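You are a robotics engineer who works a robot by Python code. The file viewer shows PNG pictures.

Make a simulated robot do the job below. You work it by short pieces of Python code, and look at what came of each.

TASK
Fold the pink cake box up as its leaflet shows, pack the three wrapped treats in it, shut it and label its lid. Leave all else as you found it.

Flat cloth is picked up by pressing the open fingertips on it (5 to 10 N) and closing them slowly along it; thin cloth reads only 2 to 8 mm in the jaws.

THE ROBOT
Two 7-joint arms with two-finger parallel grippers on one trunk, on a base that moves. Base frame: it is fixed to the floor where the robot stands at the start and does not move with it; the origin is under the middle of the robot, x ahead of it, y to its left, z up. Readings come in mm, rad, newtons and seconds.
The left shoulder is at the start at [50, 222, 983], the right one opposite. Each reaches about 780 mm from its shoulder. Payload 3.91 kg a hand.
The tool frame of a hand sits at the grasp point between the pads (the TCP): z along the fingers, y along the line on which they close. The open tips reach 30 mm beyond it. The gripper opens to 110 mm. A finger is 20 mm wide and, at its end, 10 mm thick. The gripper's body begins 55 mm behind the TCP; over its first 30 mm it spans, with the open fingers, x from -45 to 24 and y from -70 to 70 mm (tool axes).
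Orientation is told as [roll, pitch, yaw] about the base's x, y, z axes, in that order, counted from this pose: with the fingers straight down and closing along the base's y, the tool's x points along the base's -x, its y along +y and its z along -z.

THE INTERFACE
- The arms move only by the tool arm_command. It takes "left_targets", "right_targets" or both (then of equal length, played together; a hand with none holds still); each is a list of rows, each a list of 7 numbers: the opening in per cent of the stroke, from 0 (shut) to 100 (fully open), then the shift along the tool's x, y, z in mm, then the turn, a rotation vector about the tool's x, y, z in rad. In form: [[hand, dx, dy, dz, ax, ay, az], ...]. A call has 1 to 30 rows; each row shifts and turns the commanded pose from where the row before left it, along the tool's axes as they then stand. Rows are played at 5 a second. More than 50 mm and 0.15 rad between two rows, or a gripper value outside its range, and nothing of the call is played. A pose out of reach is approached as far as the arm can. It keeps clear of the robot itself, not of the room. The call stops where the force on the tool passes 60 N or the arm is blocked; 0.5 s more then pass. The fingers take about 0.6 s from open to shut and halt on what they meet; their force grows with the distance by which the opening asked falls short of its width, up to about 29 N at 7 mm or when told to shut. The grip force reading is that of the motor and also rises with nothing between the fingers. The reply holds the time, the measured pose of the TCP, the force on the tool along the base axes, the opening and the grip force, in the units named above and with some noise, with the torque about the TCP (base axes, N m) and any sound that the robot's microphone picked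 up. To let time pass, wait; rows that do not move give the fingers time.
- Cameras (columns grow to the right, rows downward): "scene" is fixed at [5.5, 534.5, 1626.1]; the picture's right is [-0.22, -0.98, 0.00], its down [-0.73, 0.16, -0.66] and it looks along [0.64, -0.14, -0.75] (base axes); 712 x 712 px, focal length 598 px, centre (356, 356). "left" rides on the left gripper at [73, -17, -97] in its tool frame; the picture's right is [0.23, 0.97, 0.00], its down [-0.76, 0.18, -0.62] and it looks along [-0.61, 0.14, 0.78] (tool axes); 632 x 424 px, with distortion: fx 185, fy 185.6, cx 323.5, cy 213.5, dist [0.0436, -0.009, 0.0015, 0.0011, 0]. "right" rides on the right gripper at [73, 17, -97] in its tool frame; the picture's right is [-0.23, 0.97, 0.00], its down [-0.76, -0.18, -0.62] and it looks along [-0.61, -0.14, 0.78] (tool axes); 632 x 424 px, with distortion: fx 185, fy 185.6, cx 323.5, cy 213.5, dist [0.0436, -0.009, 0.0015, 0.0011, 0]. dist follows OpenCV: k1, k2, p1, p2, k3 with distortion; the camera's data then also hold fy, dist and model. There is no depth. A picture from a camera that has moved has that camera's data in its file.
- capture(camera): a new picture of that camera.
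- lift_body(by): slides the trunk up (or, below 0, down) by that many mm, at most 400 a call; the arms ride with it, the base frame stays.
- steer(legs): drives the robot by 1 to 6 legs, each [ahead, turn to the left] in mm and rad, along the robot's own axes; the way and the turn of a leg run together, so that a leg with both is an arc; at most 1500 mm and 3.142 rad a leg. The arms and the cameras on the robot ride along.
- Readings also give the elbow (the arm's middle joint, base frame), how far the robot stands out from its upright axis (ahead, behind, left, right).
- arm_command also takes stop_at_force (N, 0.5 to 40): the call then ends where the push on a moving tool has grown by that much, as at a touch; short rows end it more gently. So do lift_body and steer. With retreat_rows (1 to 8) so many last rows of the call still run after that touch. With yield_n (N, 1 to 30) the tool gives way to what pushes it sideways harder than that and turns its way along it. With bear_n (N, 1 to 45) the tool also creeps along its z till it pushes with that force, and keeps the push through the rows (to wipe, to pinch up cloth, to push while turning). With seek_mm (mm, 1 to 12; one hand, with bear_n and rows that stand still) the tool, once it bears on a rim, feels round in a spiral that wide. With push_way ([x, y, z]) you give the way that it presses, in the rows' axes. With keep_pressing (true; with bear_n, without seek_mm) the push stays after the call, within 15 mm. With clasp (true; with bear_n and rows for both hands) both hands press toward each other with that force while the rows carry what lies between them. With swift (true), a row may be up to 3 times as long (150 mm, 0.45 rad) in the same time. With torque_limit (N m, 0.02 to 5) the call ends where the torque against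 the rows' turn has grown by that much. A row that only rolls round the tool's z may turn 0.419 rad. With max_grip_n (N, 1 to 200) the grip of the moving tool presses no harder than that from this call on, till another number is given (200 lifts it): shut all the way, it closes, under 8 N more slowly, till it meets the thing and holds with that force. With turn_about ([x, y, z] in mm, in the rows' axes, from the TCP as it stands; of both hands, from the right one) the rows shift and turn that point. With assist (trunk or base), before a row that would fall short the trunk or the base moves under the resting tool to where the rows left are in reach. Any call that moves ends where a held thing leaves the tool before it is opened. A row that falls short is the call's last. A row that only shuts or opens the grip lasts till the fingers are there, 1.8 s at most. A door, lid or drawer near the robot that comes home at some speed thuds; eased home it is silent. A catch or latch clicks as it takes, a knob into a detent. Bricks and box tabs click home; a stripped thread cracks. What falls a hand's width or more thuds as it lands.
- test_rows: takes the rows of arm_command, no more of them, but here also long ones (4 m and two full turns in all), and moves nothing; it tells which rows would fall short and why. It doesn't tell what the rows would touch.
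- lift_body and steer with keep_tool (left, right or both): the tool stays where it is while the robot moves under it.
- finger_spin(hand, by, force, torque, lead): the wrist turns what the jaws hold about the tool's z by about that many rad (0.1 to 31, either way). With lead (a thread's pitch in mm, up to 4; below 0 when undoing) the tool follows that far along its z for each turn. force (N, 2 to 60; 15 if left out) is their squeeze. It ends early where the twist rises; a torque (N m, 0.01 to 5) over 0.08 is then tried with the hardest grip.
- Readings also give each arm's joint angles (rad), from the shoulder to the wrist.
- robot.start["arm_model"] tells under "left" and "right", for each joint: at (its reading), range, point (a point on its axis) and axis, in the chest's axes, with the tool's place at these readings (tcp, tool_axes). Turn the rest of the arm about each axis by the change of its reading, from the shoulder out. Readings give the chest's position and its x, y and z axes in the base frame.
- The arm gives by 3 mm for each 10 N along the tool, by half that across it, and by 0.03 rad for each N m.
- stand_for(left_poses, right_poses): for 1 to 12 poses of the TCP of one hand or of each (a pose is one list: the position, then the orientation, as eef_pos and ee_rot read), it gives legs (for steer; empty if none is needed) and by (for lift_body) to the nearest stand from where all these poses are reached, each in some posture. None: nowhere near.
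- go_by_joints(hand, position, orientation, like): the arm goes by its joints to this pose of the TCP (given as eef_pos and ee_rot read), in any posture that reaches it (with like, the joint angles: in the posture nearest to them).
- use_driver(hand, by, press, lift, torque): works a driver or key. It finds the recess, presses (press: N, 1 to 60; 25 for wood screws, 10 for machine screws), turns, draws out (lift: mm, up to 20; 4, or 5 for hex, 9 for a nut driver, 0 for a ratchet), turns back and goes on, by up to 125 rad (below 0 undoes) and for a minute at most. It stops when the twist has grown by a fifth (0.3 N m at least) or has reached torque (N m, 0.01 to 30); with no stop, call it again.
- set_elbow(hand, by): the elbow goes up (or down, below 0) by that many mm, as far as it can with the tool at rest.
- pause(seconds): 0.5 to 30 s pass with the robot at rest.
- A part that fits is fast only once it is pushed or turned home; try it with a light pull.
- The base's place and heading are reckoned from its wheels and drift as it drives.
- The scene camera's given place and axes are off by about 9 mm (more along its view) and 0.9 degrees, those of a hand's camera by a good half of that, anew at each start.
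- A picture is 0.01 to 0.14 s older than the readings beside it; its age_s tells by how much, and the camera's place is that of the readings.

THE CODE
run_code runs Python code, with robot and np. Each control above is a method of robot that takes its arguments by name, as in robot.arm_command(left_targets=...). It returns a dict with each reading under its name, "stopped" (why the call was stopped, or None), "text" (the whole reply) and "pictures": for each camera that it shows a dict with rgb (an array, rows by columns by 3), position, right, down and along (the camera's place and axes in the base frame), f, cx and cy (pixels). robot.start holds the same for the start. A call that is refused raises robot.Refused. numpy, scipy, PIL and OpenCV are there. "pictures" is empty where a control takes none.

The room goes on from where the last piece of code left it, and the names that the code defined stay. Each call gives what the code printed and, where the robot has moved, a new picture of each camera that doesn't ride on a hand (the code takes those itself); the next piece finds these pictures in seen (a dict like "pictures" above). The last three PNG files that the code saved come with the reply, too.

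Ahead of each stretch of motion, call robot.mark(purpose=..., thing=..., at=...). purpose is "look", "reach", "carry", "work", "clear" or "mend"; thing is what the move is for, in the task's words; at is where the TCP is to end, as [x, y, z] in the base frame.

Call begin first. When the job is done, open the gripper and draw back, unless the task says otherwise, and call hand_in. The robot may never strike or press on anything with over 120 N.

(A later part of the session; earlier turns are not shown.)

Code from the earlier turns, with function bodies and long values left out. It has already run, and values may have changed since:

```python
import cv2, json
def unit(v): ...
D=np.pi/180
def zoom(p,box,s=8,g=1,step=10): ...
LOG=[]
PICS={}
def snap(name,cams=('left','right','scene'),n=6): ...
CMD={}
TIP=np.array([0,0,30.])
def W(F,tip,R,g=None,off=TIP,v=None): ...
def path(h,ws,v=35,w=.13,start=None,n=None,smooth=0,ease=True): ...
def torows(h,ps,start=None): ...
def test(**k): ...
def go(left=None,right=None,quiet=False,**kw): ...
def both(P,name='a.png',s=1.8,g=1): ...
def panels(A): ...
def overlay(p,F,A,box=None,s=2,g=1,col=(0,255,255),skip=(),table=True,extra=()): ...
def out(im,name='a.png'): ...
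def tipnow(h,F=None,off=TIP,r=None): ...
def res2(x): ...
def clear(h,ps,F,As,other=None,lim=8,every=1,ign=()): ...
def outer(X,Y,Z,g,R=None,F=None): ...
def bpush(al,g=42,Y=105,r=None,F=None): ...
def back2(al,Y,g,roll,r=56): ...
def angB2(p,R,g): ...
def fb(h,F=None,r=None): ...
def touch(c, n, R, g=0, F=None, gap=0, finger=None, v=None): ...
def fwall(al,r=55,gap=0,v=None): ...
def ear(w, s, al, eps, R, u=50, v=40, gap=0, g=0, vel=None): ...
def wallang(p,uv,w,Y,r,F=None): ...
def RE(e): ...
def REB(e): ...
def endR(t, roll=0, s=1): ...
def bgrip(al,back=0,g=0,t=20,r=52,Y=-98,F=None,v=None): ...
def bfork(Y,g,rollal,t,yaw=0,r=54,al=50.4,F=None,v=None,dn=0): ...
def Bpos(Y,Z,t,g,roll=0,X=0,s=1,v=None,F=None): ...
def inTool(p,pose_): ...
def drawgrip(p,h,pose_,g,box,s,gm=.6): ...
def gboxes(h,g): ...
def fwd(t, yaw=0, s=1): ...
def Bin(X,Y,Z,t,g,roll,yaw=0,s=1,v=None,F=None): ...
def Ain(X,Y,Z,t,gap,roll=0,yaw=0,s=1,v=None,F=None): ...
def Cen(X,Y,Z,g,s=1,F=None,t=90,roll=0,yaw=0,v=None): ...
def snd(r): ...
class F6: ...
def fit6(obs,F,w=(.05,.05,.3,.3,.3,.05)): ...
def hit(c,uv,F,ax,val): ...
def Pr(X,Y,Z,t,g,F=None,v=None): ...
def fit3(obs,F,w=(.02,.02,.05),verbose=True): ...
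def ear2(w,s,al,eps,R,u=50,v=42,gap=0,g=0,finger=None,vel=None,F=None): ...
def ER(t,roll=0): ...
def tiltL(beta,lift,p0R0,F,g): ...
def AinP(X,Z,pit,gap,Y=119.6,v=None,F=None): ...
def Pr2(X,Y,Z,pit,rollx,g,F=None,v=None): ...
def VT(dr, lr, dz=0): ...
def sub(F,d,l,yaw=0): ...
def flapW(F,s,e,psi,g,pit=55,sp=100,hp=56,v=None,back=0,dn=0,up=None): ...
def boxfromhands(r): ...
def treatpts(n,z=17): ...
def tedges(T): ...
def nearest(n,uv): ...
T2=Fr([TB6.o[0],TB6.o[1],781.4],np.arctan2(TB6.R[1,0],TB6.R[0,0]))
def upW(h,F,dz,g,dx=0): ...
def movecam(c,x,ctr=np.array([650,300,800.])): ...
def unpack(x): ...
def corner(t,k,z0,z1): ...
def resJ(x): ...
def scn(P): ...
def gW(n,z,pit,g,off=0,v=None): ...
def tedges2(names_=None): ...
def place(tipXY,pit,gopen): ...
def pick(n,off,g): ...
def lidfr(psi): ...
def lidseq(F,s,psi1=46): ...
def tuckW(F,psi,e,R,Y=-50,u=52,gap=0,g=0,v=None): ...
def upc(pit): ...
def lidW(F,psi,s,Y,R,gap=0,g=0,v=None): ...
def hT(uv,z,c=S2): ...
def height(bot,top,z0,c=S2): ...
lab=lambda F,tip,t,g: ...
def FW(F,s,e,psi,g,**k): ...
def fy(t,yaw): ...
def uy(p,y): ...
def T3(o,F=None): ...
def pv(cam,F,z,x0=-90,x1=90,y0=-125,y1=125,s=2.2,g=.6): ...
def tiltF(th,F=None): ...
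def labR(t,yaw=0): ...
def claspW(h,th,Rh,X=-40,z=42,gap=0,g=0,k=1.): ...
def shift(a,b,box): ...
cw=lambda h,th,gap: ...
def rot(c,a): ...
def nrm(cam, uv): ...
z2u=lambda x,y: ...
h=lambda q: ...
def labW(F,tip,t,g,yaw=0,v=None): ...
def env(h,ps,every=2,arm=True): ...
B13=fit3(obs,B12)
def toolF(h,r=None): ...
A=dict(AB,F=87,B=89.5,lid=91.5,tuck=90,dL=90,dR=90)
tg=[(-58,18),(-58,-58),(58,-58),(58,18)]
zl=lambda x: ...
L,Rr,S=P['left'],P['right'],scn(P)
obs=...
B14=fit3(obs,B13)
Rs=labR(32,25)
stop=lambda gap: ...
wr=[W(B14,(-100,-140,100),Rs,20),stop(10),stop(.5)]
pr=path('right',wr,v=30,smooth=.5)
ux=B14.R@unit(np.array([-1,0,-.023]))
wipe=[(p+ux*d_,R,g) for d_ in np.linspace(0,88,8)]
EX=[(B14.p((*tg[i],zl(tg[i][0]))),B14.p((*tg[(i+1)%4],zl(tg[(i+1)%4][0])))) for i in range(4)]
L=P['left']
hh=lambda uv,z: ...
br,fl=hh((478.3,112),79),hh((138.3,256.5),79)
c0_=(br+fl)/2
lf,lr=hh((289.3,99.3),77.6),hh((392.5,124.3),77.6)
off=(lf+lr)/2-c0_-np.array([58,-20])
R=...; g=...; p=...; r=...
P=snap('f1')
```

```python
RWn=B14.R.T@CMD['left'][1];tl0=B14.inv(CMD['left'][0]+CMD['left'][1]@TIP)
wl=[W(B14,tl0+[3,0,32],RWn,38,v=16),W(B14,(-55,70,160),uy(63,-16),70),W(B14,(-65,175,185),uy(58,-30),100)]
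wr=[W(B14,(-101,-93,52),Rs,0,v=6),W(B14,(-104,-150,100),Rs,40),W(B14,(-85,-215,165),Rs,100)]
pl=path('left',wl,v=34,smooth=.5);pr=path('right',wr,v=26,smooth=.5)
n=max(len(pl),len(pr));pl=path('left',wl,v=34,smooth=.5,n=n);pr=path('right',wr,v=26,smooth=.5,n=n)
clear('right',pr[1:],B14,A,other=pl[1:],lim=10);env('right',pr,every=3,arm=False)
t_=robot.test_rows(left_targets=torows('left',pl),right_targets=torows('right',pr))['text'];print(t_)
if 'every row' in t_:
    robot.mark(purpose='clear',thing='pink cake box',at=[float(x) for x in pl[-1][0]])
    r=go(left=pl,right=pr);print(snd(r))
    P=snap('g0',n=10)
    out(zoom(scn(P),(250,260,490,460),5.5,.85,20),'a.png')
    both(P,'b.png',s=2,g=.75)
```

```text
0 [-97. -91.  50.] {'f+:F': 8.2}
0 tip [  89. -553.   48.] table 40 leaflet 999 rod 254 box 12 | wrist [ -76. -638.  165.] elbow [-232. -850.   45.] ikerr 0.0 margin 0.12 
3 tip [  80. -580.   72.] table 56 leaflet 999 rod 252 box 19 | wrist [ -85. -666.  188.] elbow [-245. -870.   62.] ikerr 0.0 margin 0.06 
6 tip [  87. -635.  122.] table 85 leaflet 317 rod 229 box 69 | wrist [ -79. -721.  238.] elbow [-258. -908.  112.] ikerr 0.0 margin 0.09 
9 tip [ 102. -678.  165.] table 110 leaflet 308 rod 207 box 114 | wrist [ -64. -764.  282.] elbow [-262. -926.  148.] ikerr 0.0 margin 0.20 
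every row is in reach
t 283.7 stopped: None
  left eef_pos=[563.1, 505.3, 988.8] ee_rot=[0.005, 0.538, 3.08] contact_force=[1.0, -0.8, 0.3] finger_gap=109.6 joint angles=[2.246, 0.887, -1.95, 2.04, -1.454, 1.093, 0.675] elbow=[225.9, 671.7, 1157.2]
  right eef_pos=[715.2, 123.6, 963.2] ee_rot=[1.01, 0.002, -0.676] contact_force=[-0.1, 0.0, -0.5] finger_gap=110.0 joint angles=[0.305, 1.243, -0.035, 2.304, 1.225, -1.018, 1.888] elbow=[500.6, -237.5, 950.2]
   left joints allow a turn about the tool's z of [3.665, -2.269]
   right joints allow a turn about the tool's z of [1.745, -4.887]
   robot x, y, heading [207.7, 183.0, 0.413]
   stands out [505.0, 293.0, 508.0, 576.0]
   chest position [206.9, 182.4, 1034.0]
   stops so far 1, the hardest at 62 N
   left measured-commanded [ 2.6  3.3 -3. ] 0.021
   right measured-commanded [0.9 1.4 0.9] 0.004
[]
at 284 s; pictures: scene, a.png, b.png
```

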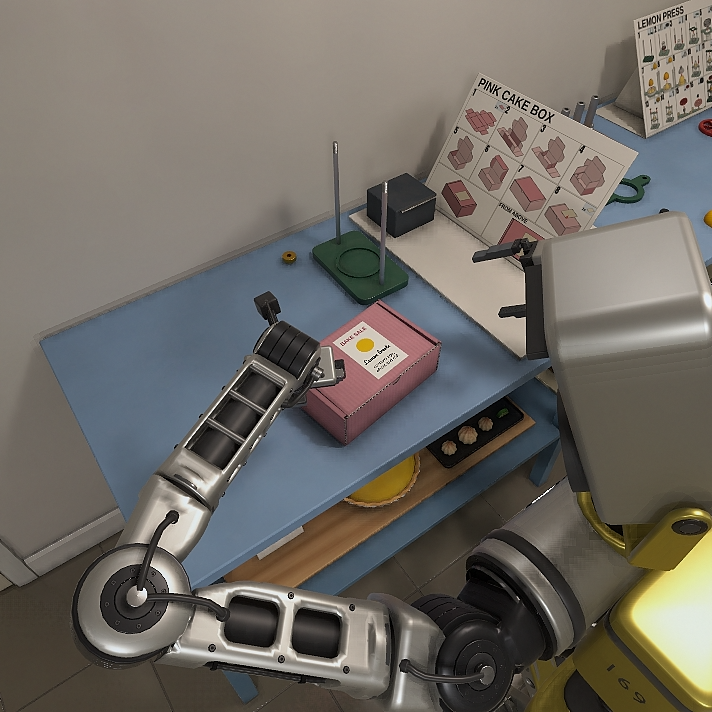

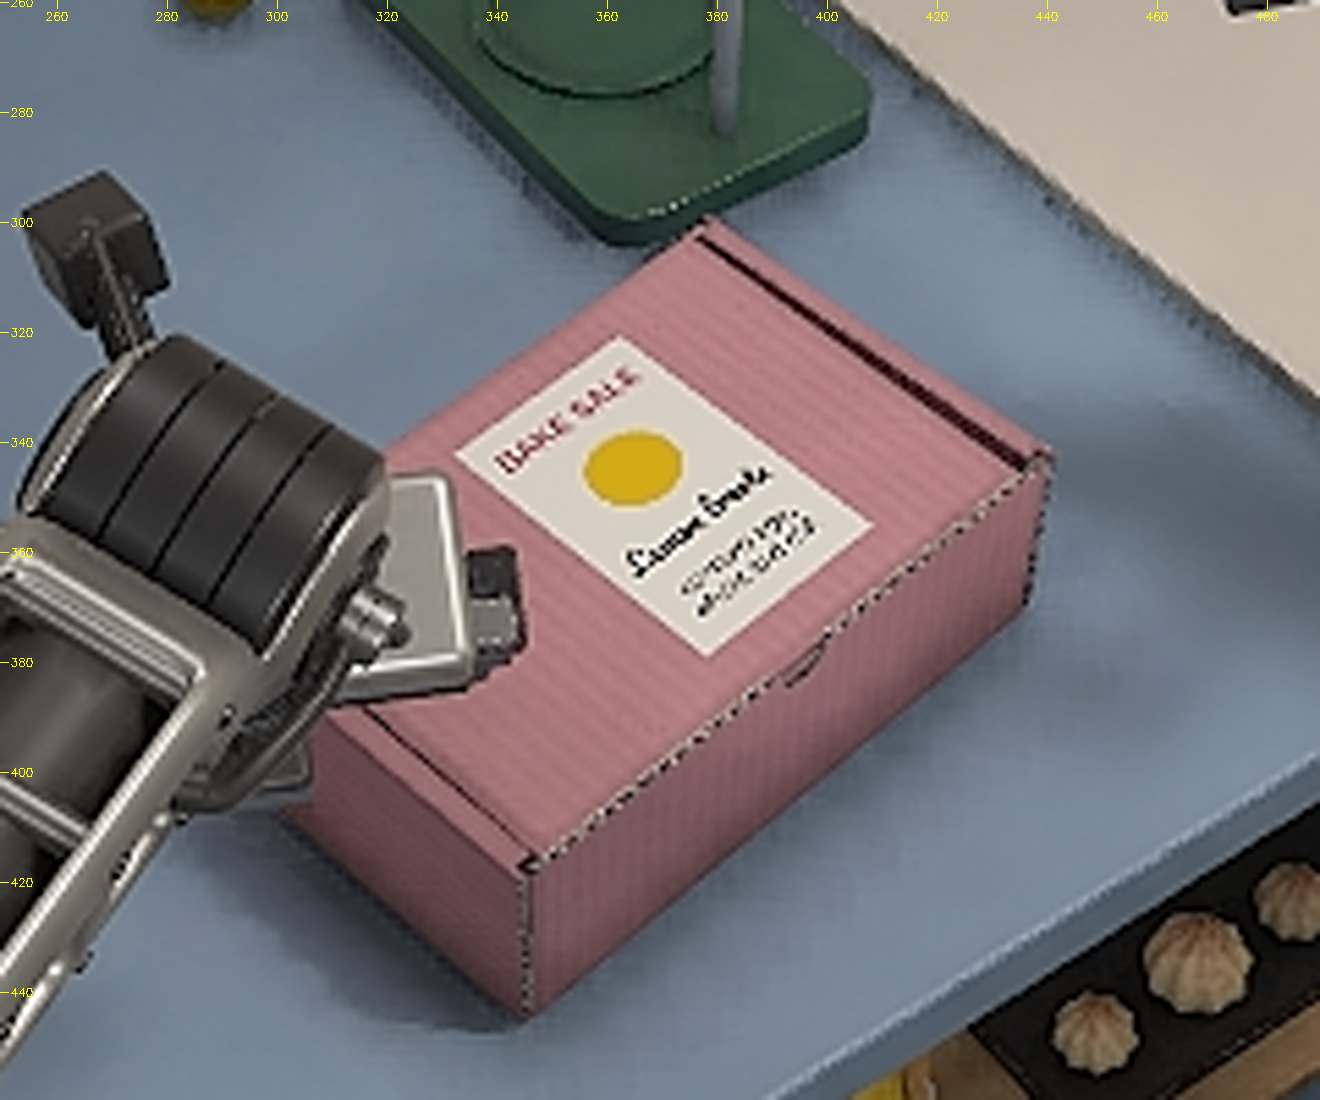

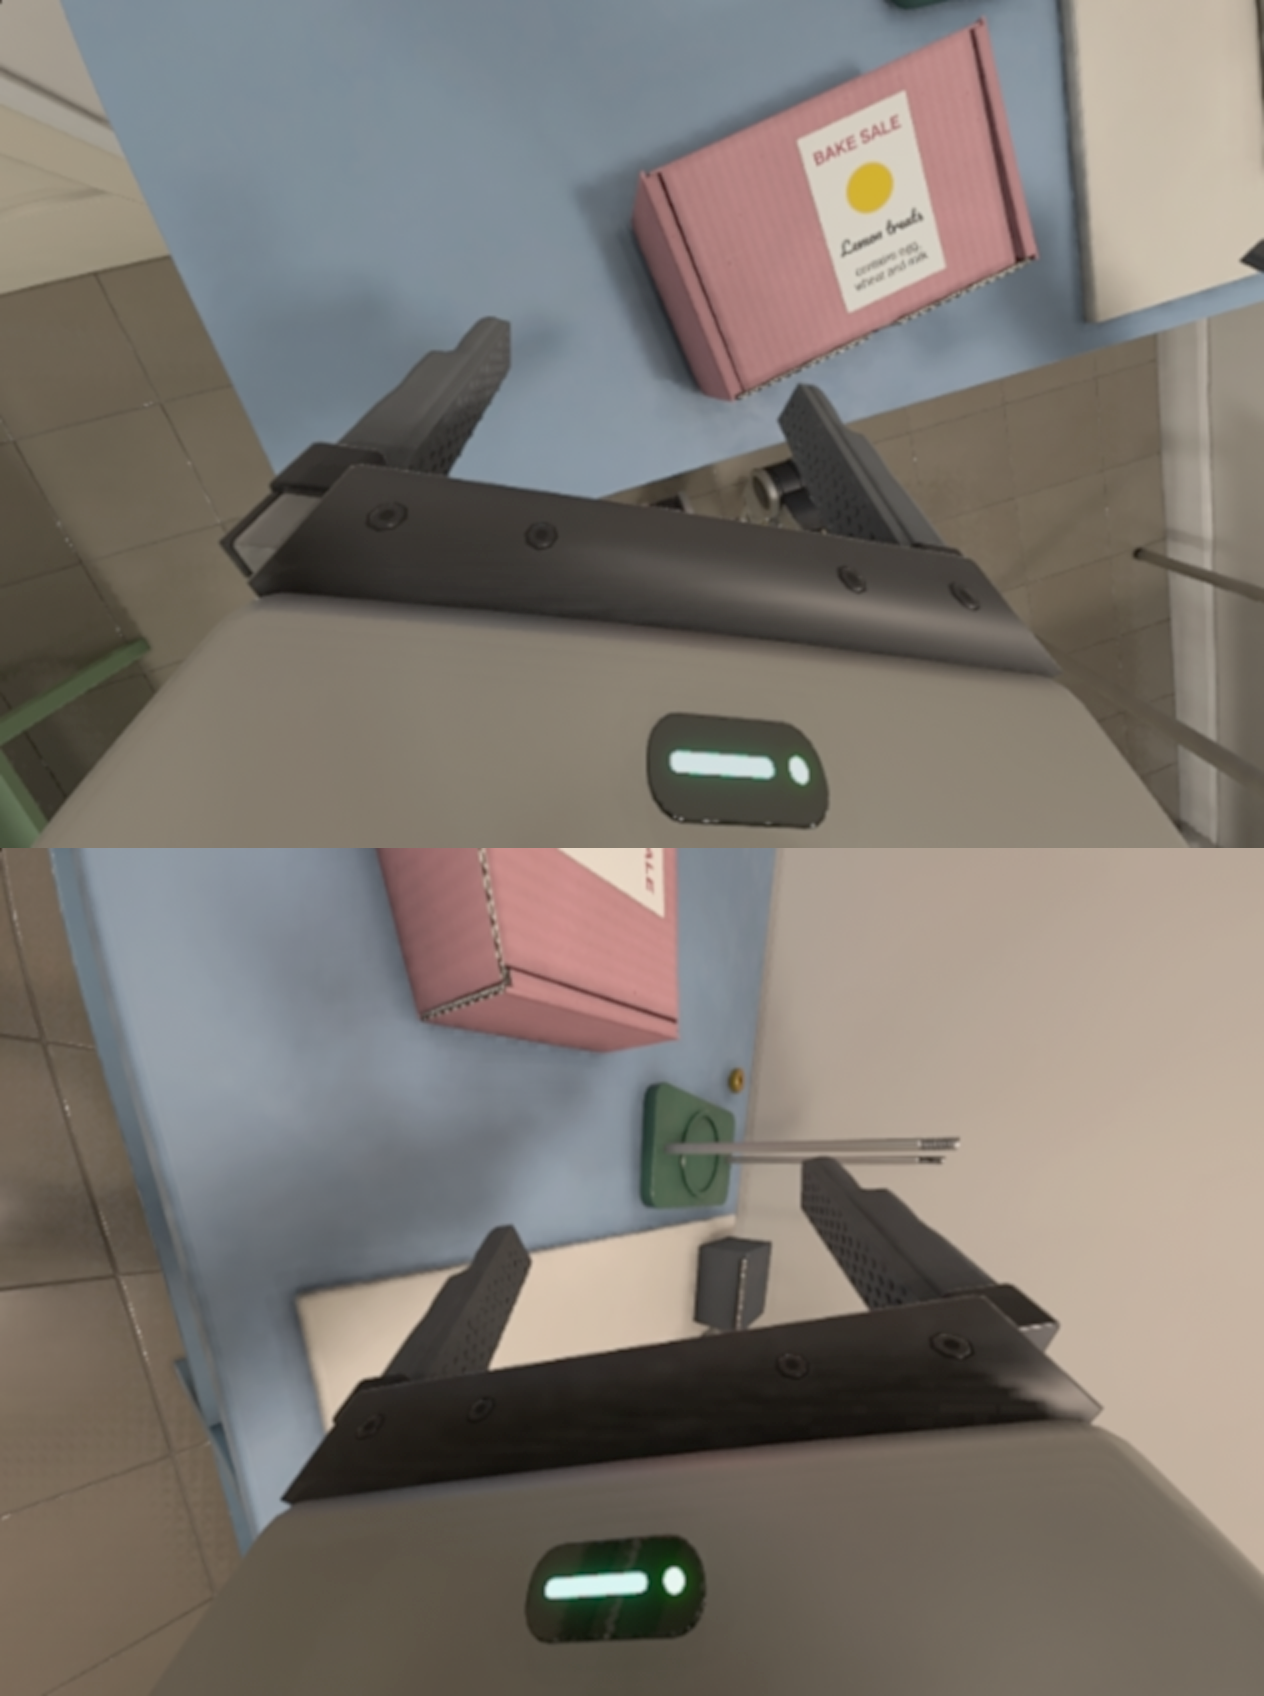

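```python
r=robot.pause(seconds=4);print(snd(r));LOG.append(r)
P2=snap('g1',n=10)
print('lid front shift (px)',shift(P['right'],P2['right'],(225,20,275,85)),shift(P['scene'],P2['scene'],(335,370,410,425)))
L=P2['left']
c=[np.array(x,float) for x in[(319.2,86),(492,8.8),(519,129.3),(365,199.8)]]
lb=[(398.3,69),(452.5,45),(472.3,133.3),(424,155.8)]
TT_=lambda uv,z:hit(L,uv,T2,2,z)[:2]
Cb=np.array([TT_(u,79) for u in c]);ctr=Cb.mean(0);ex=unit(np.r_[(Cb[0]+Cb[1]-Cb[2]-Cb[3]),0])[:2];ey=np.array([-ex[1],ex[0]])
Lb=np.array([[(TT_(u,z)-ctr)@ex,(TT_(u,z)-ctr)@ey] for u,z in zip(lb,(77.5,77.5,75,75))])
print('box centre on table',np.round(ctr),'yaw',round(np.arctan2(ex[1],ex[0])/D,1),'label corners',np.round(Lb,1).tolist(),'centre',np.round(Lb.mean(0),1))
s0=PICS['start']['scene']['rgb'] if 'scene' in PICS['start'] else robot.start['pictures']['scene']['rgb'];s1=P2['scene']['rgb']
out(np.hstack([s0,s1]),'a.png')
out(cv2.resize(np.clip(np.abs(s0.astype(int)-s1.astype(int))*3,0,255).astype('u1'),None,fx=1.4,fy=1.4),'b.png')
```

```text
[]
lid front shift (px) [-0.23 -0.1 ] [-0.02  0.  ]
box centre on table [ 165. -451.] yaw 8.3 label corners [[58.4, 16.8], [57.0, -58.9], [-55.6, -57.0], [-55.1, 17.6]] centre [  1.2 -20.4]
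at 288 s; pictures: scene, a.png, b.png
```

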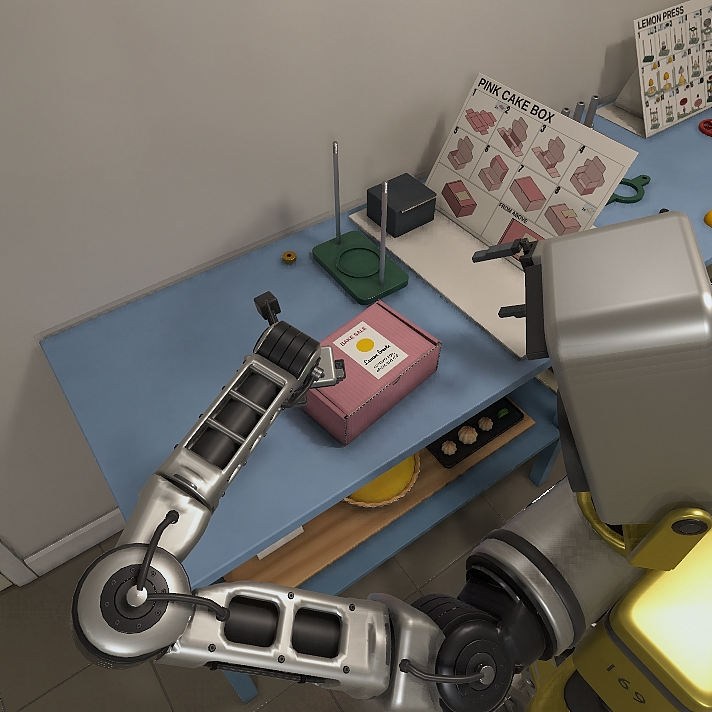

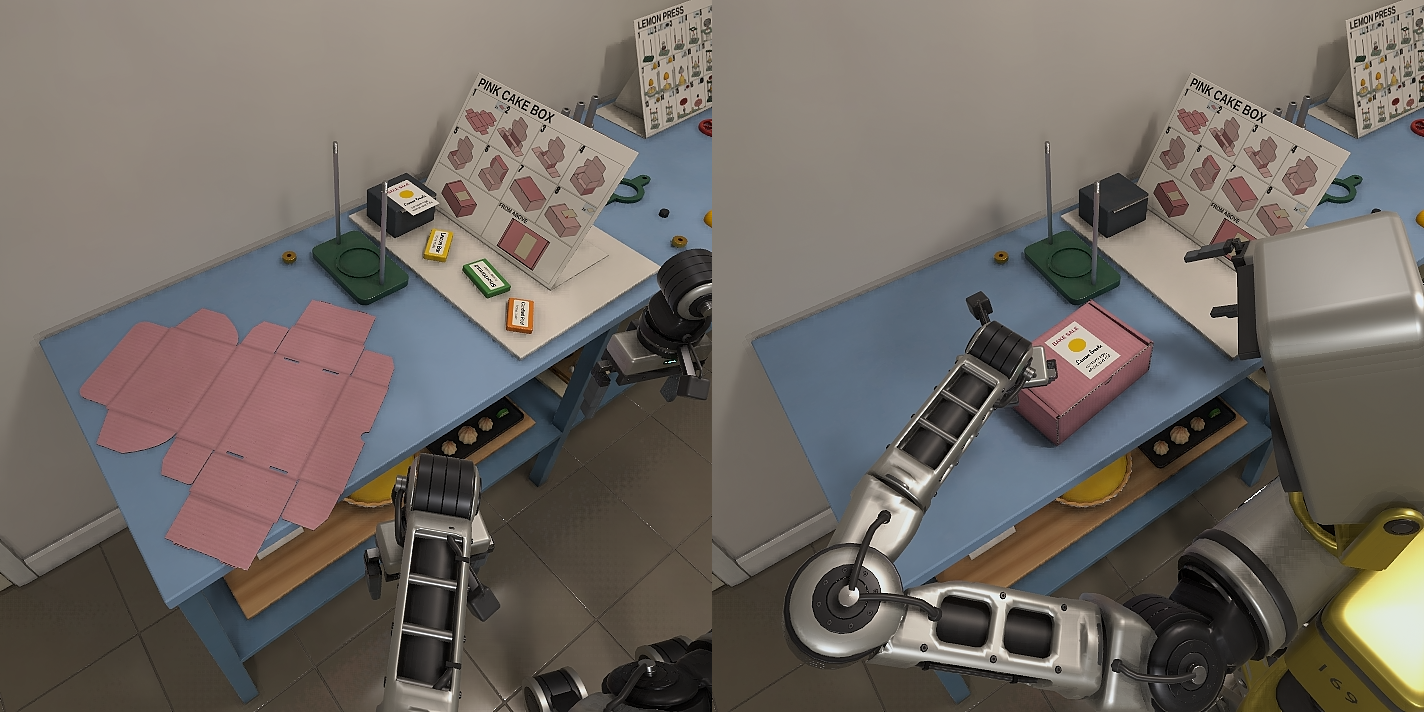

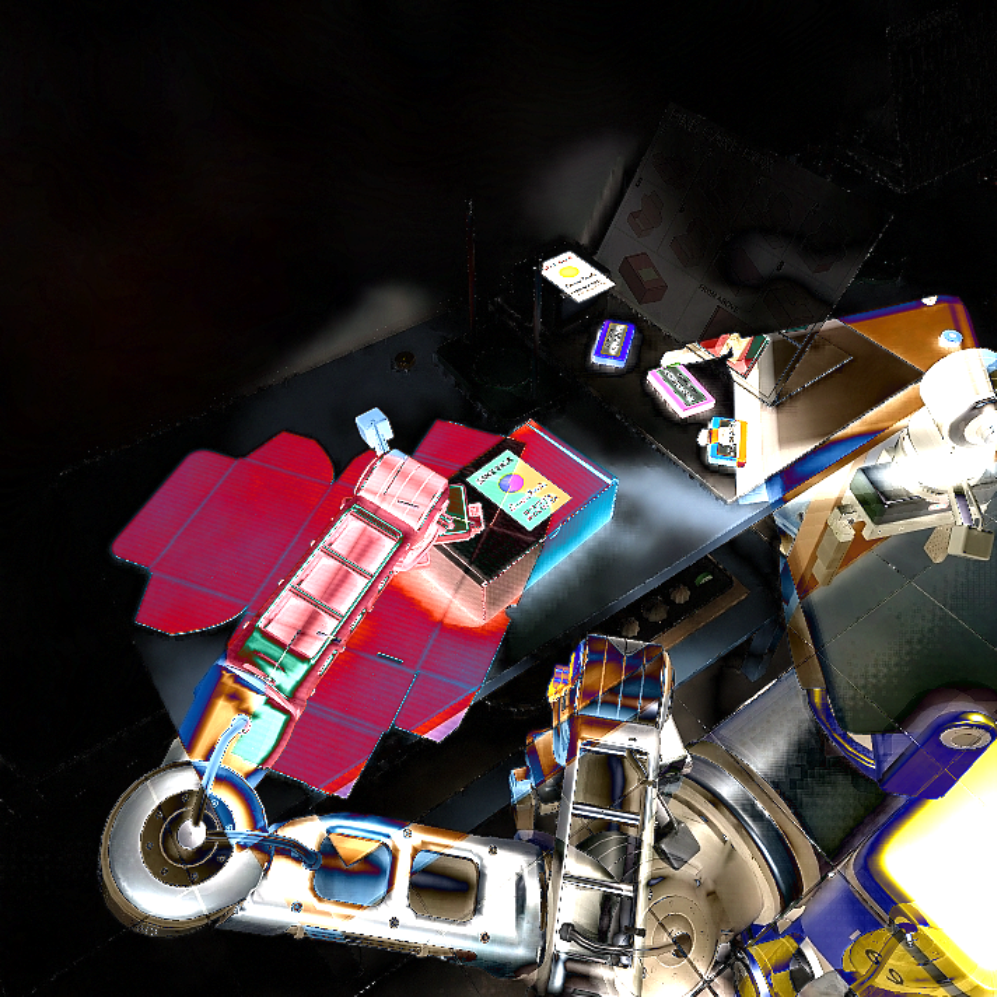

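Request:
hand_in()

```text
Handed in.
```

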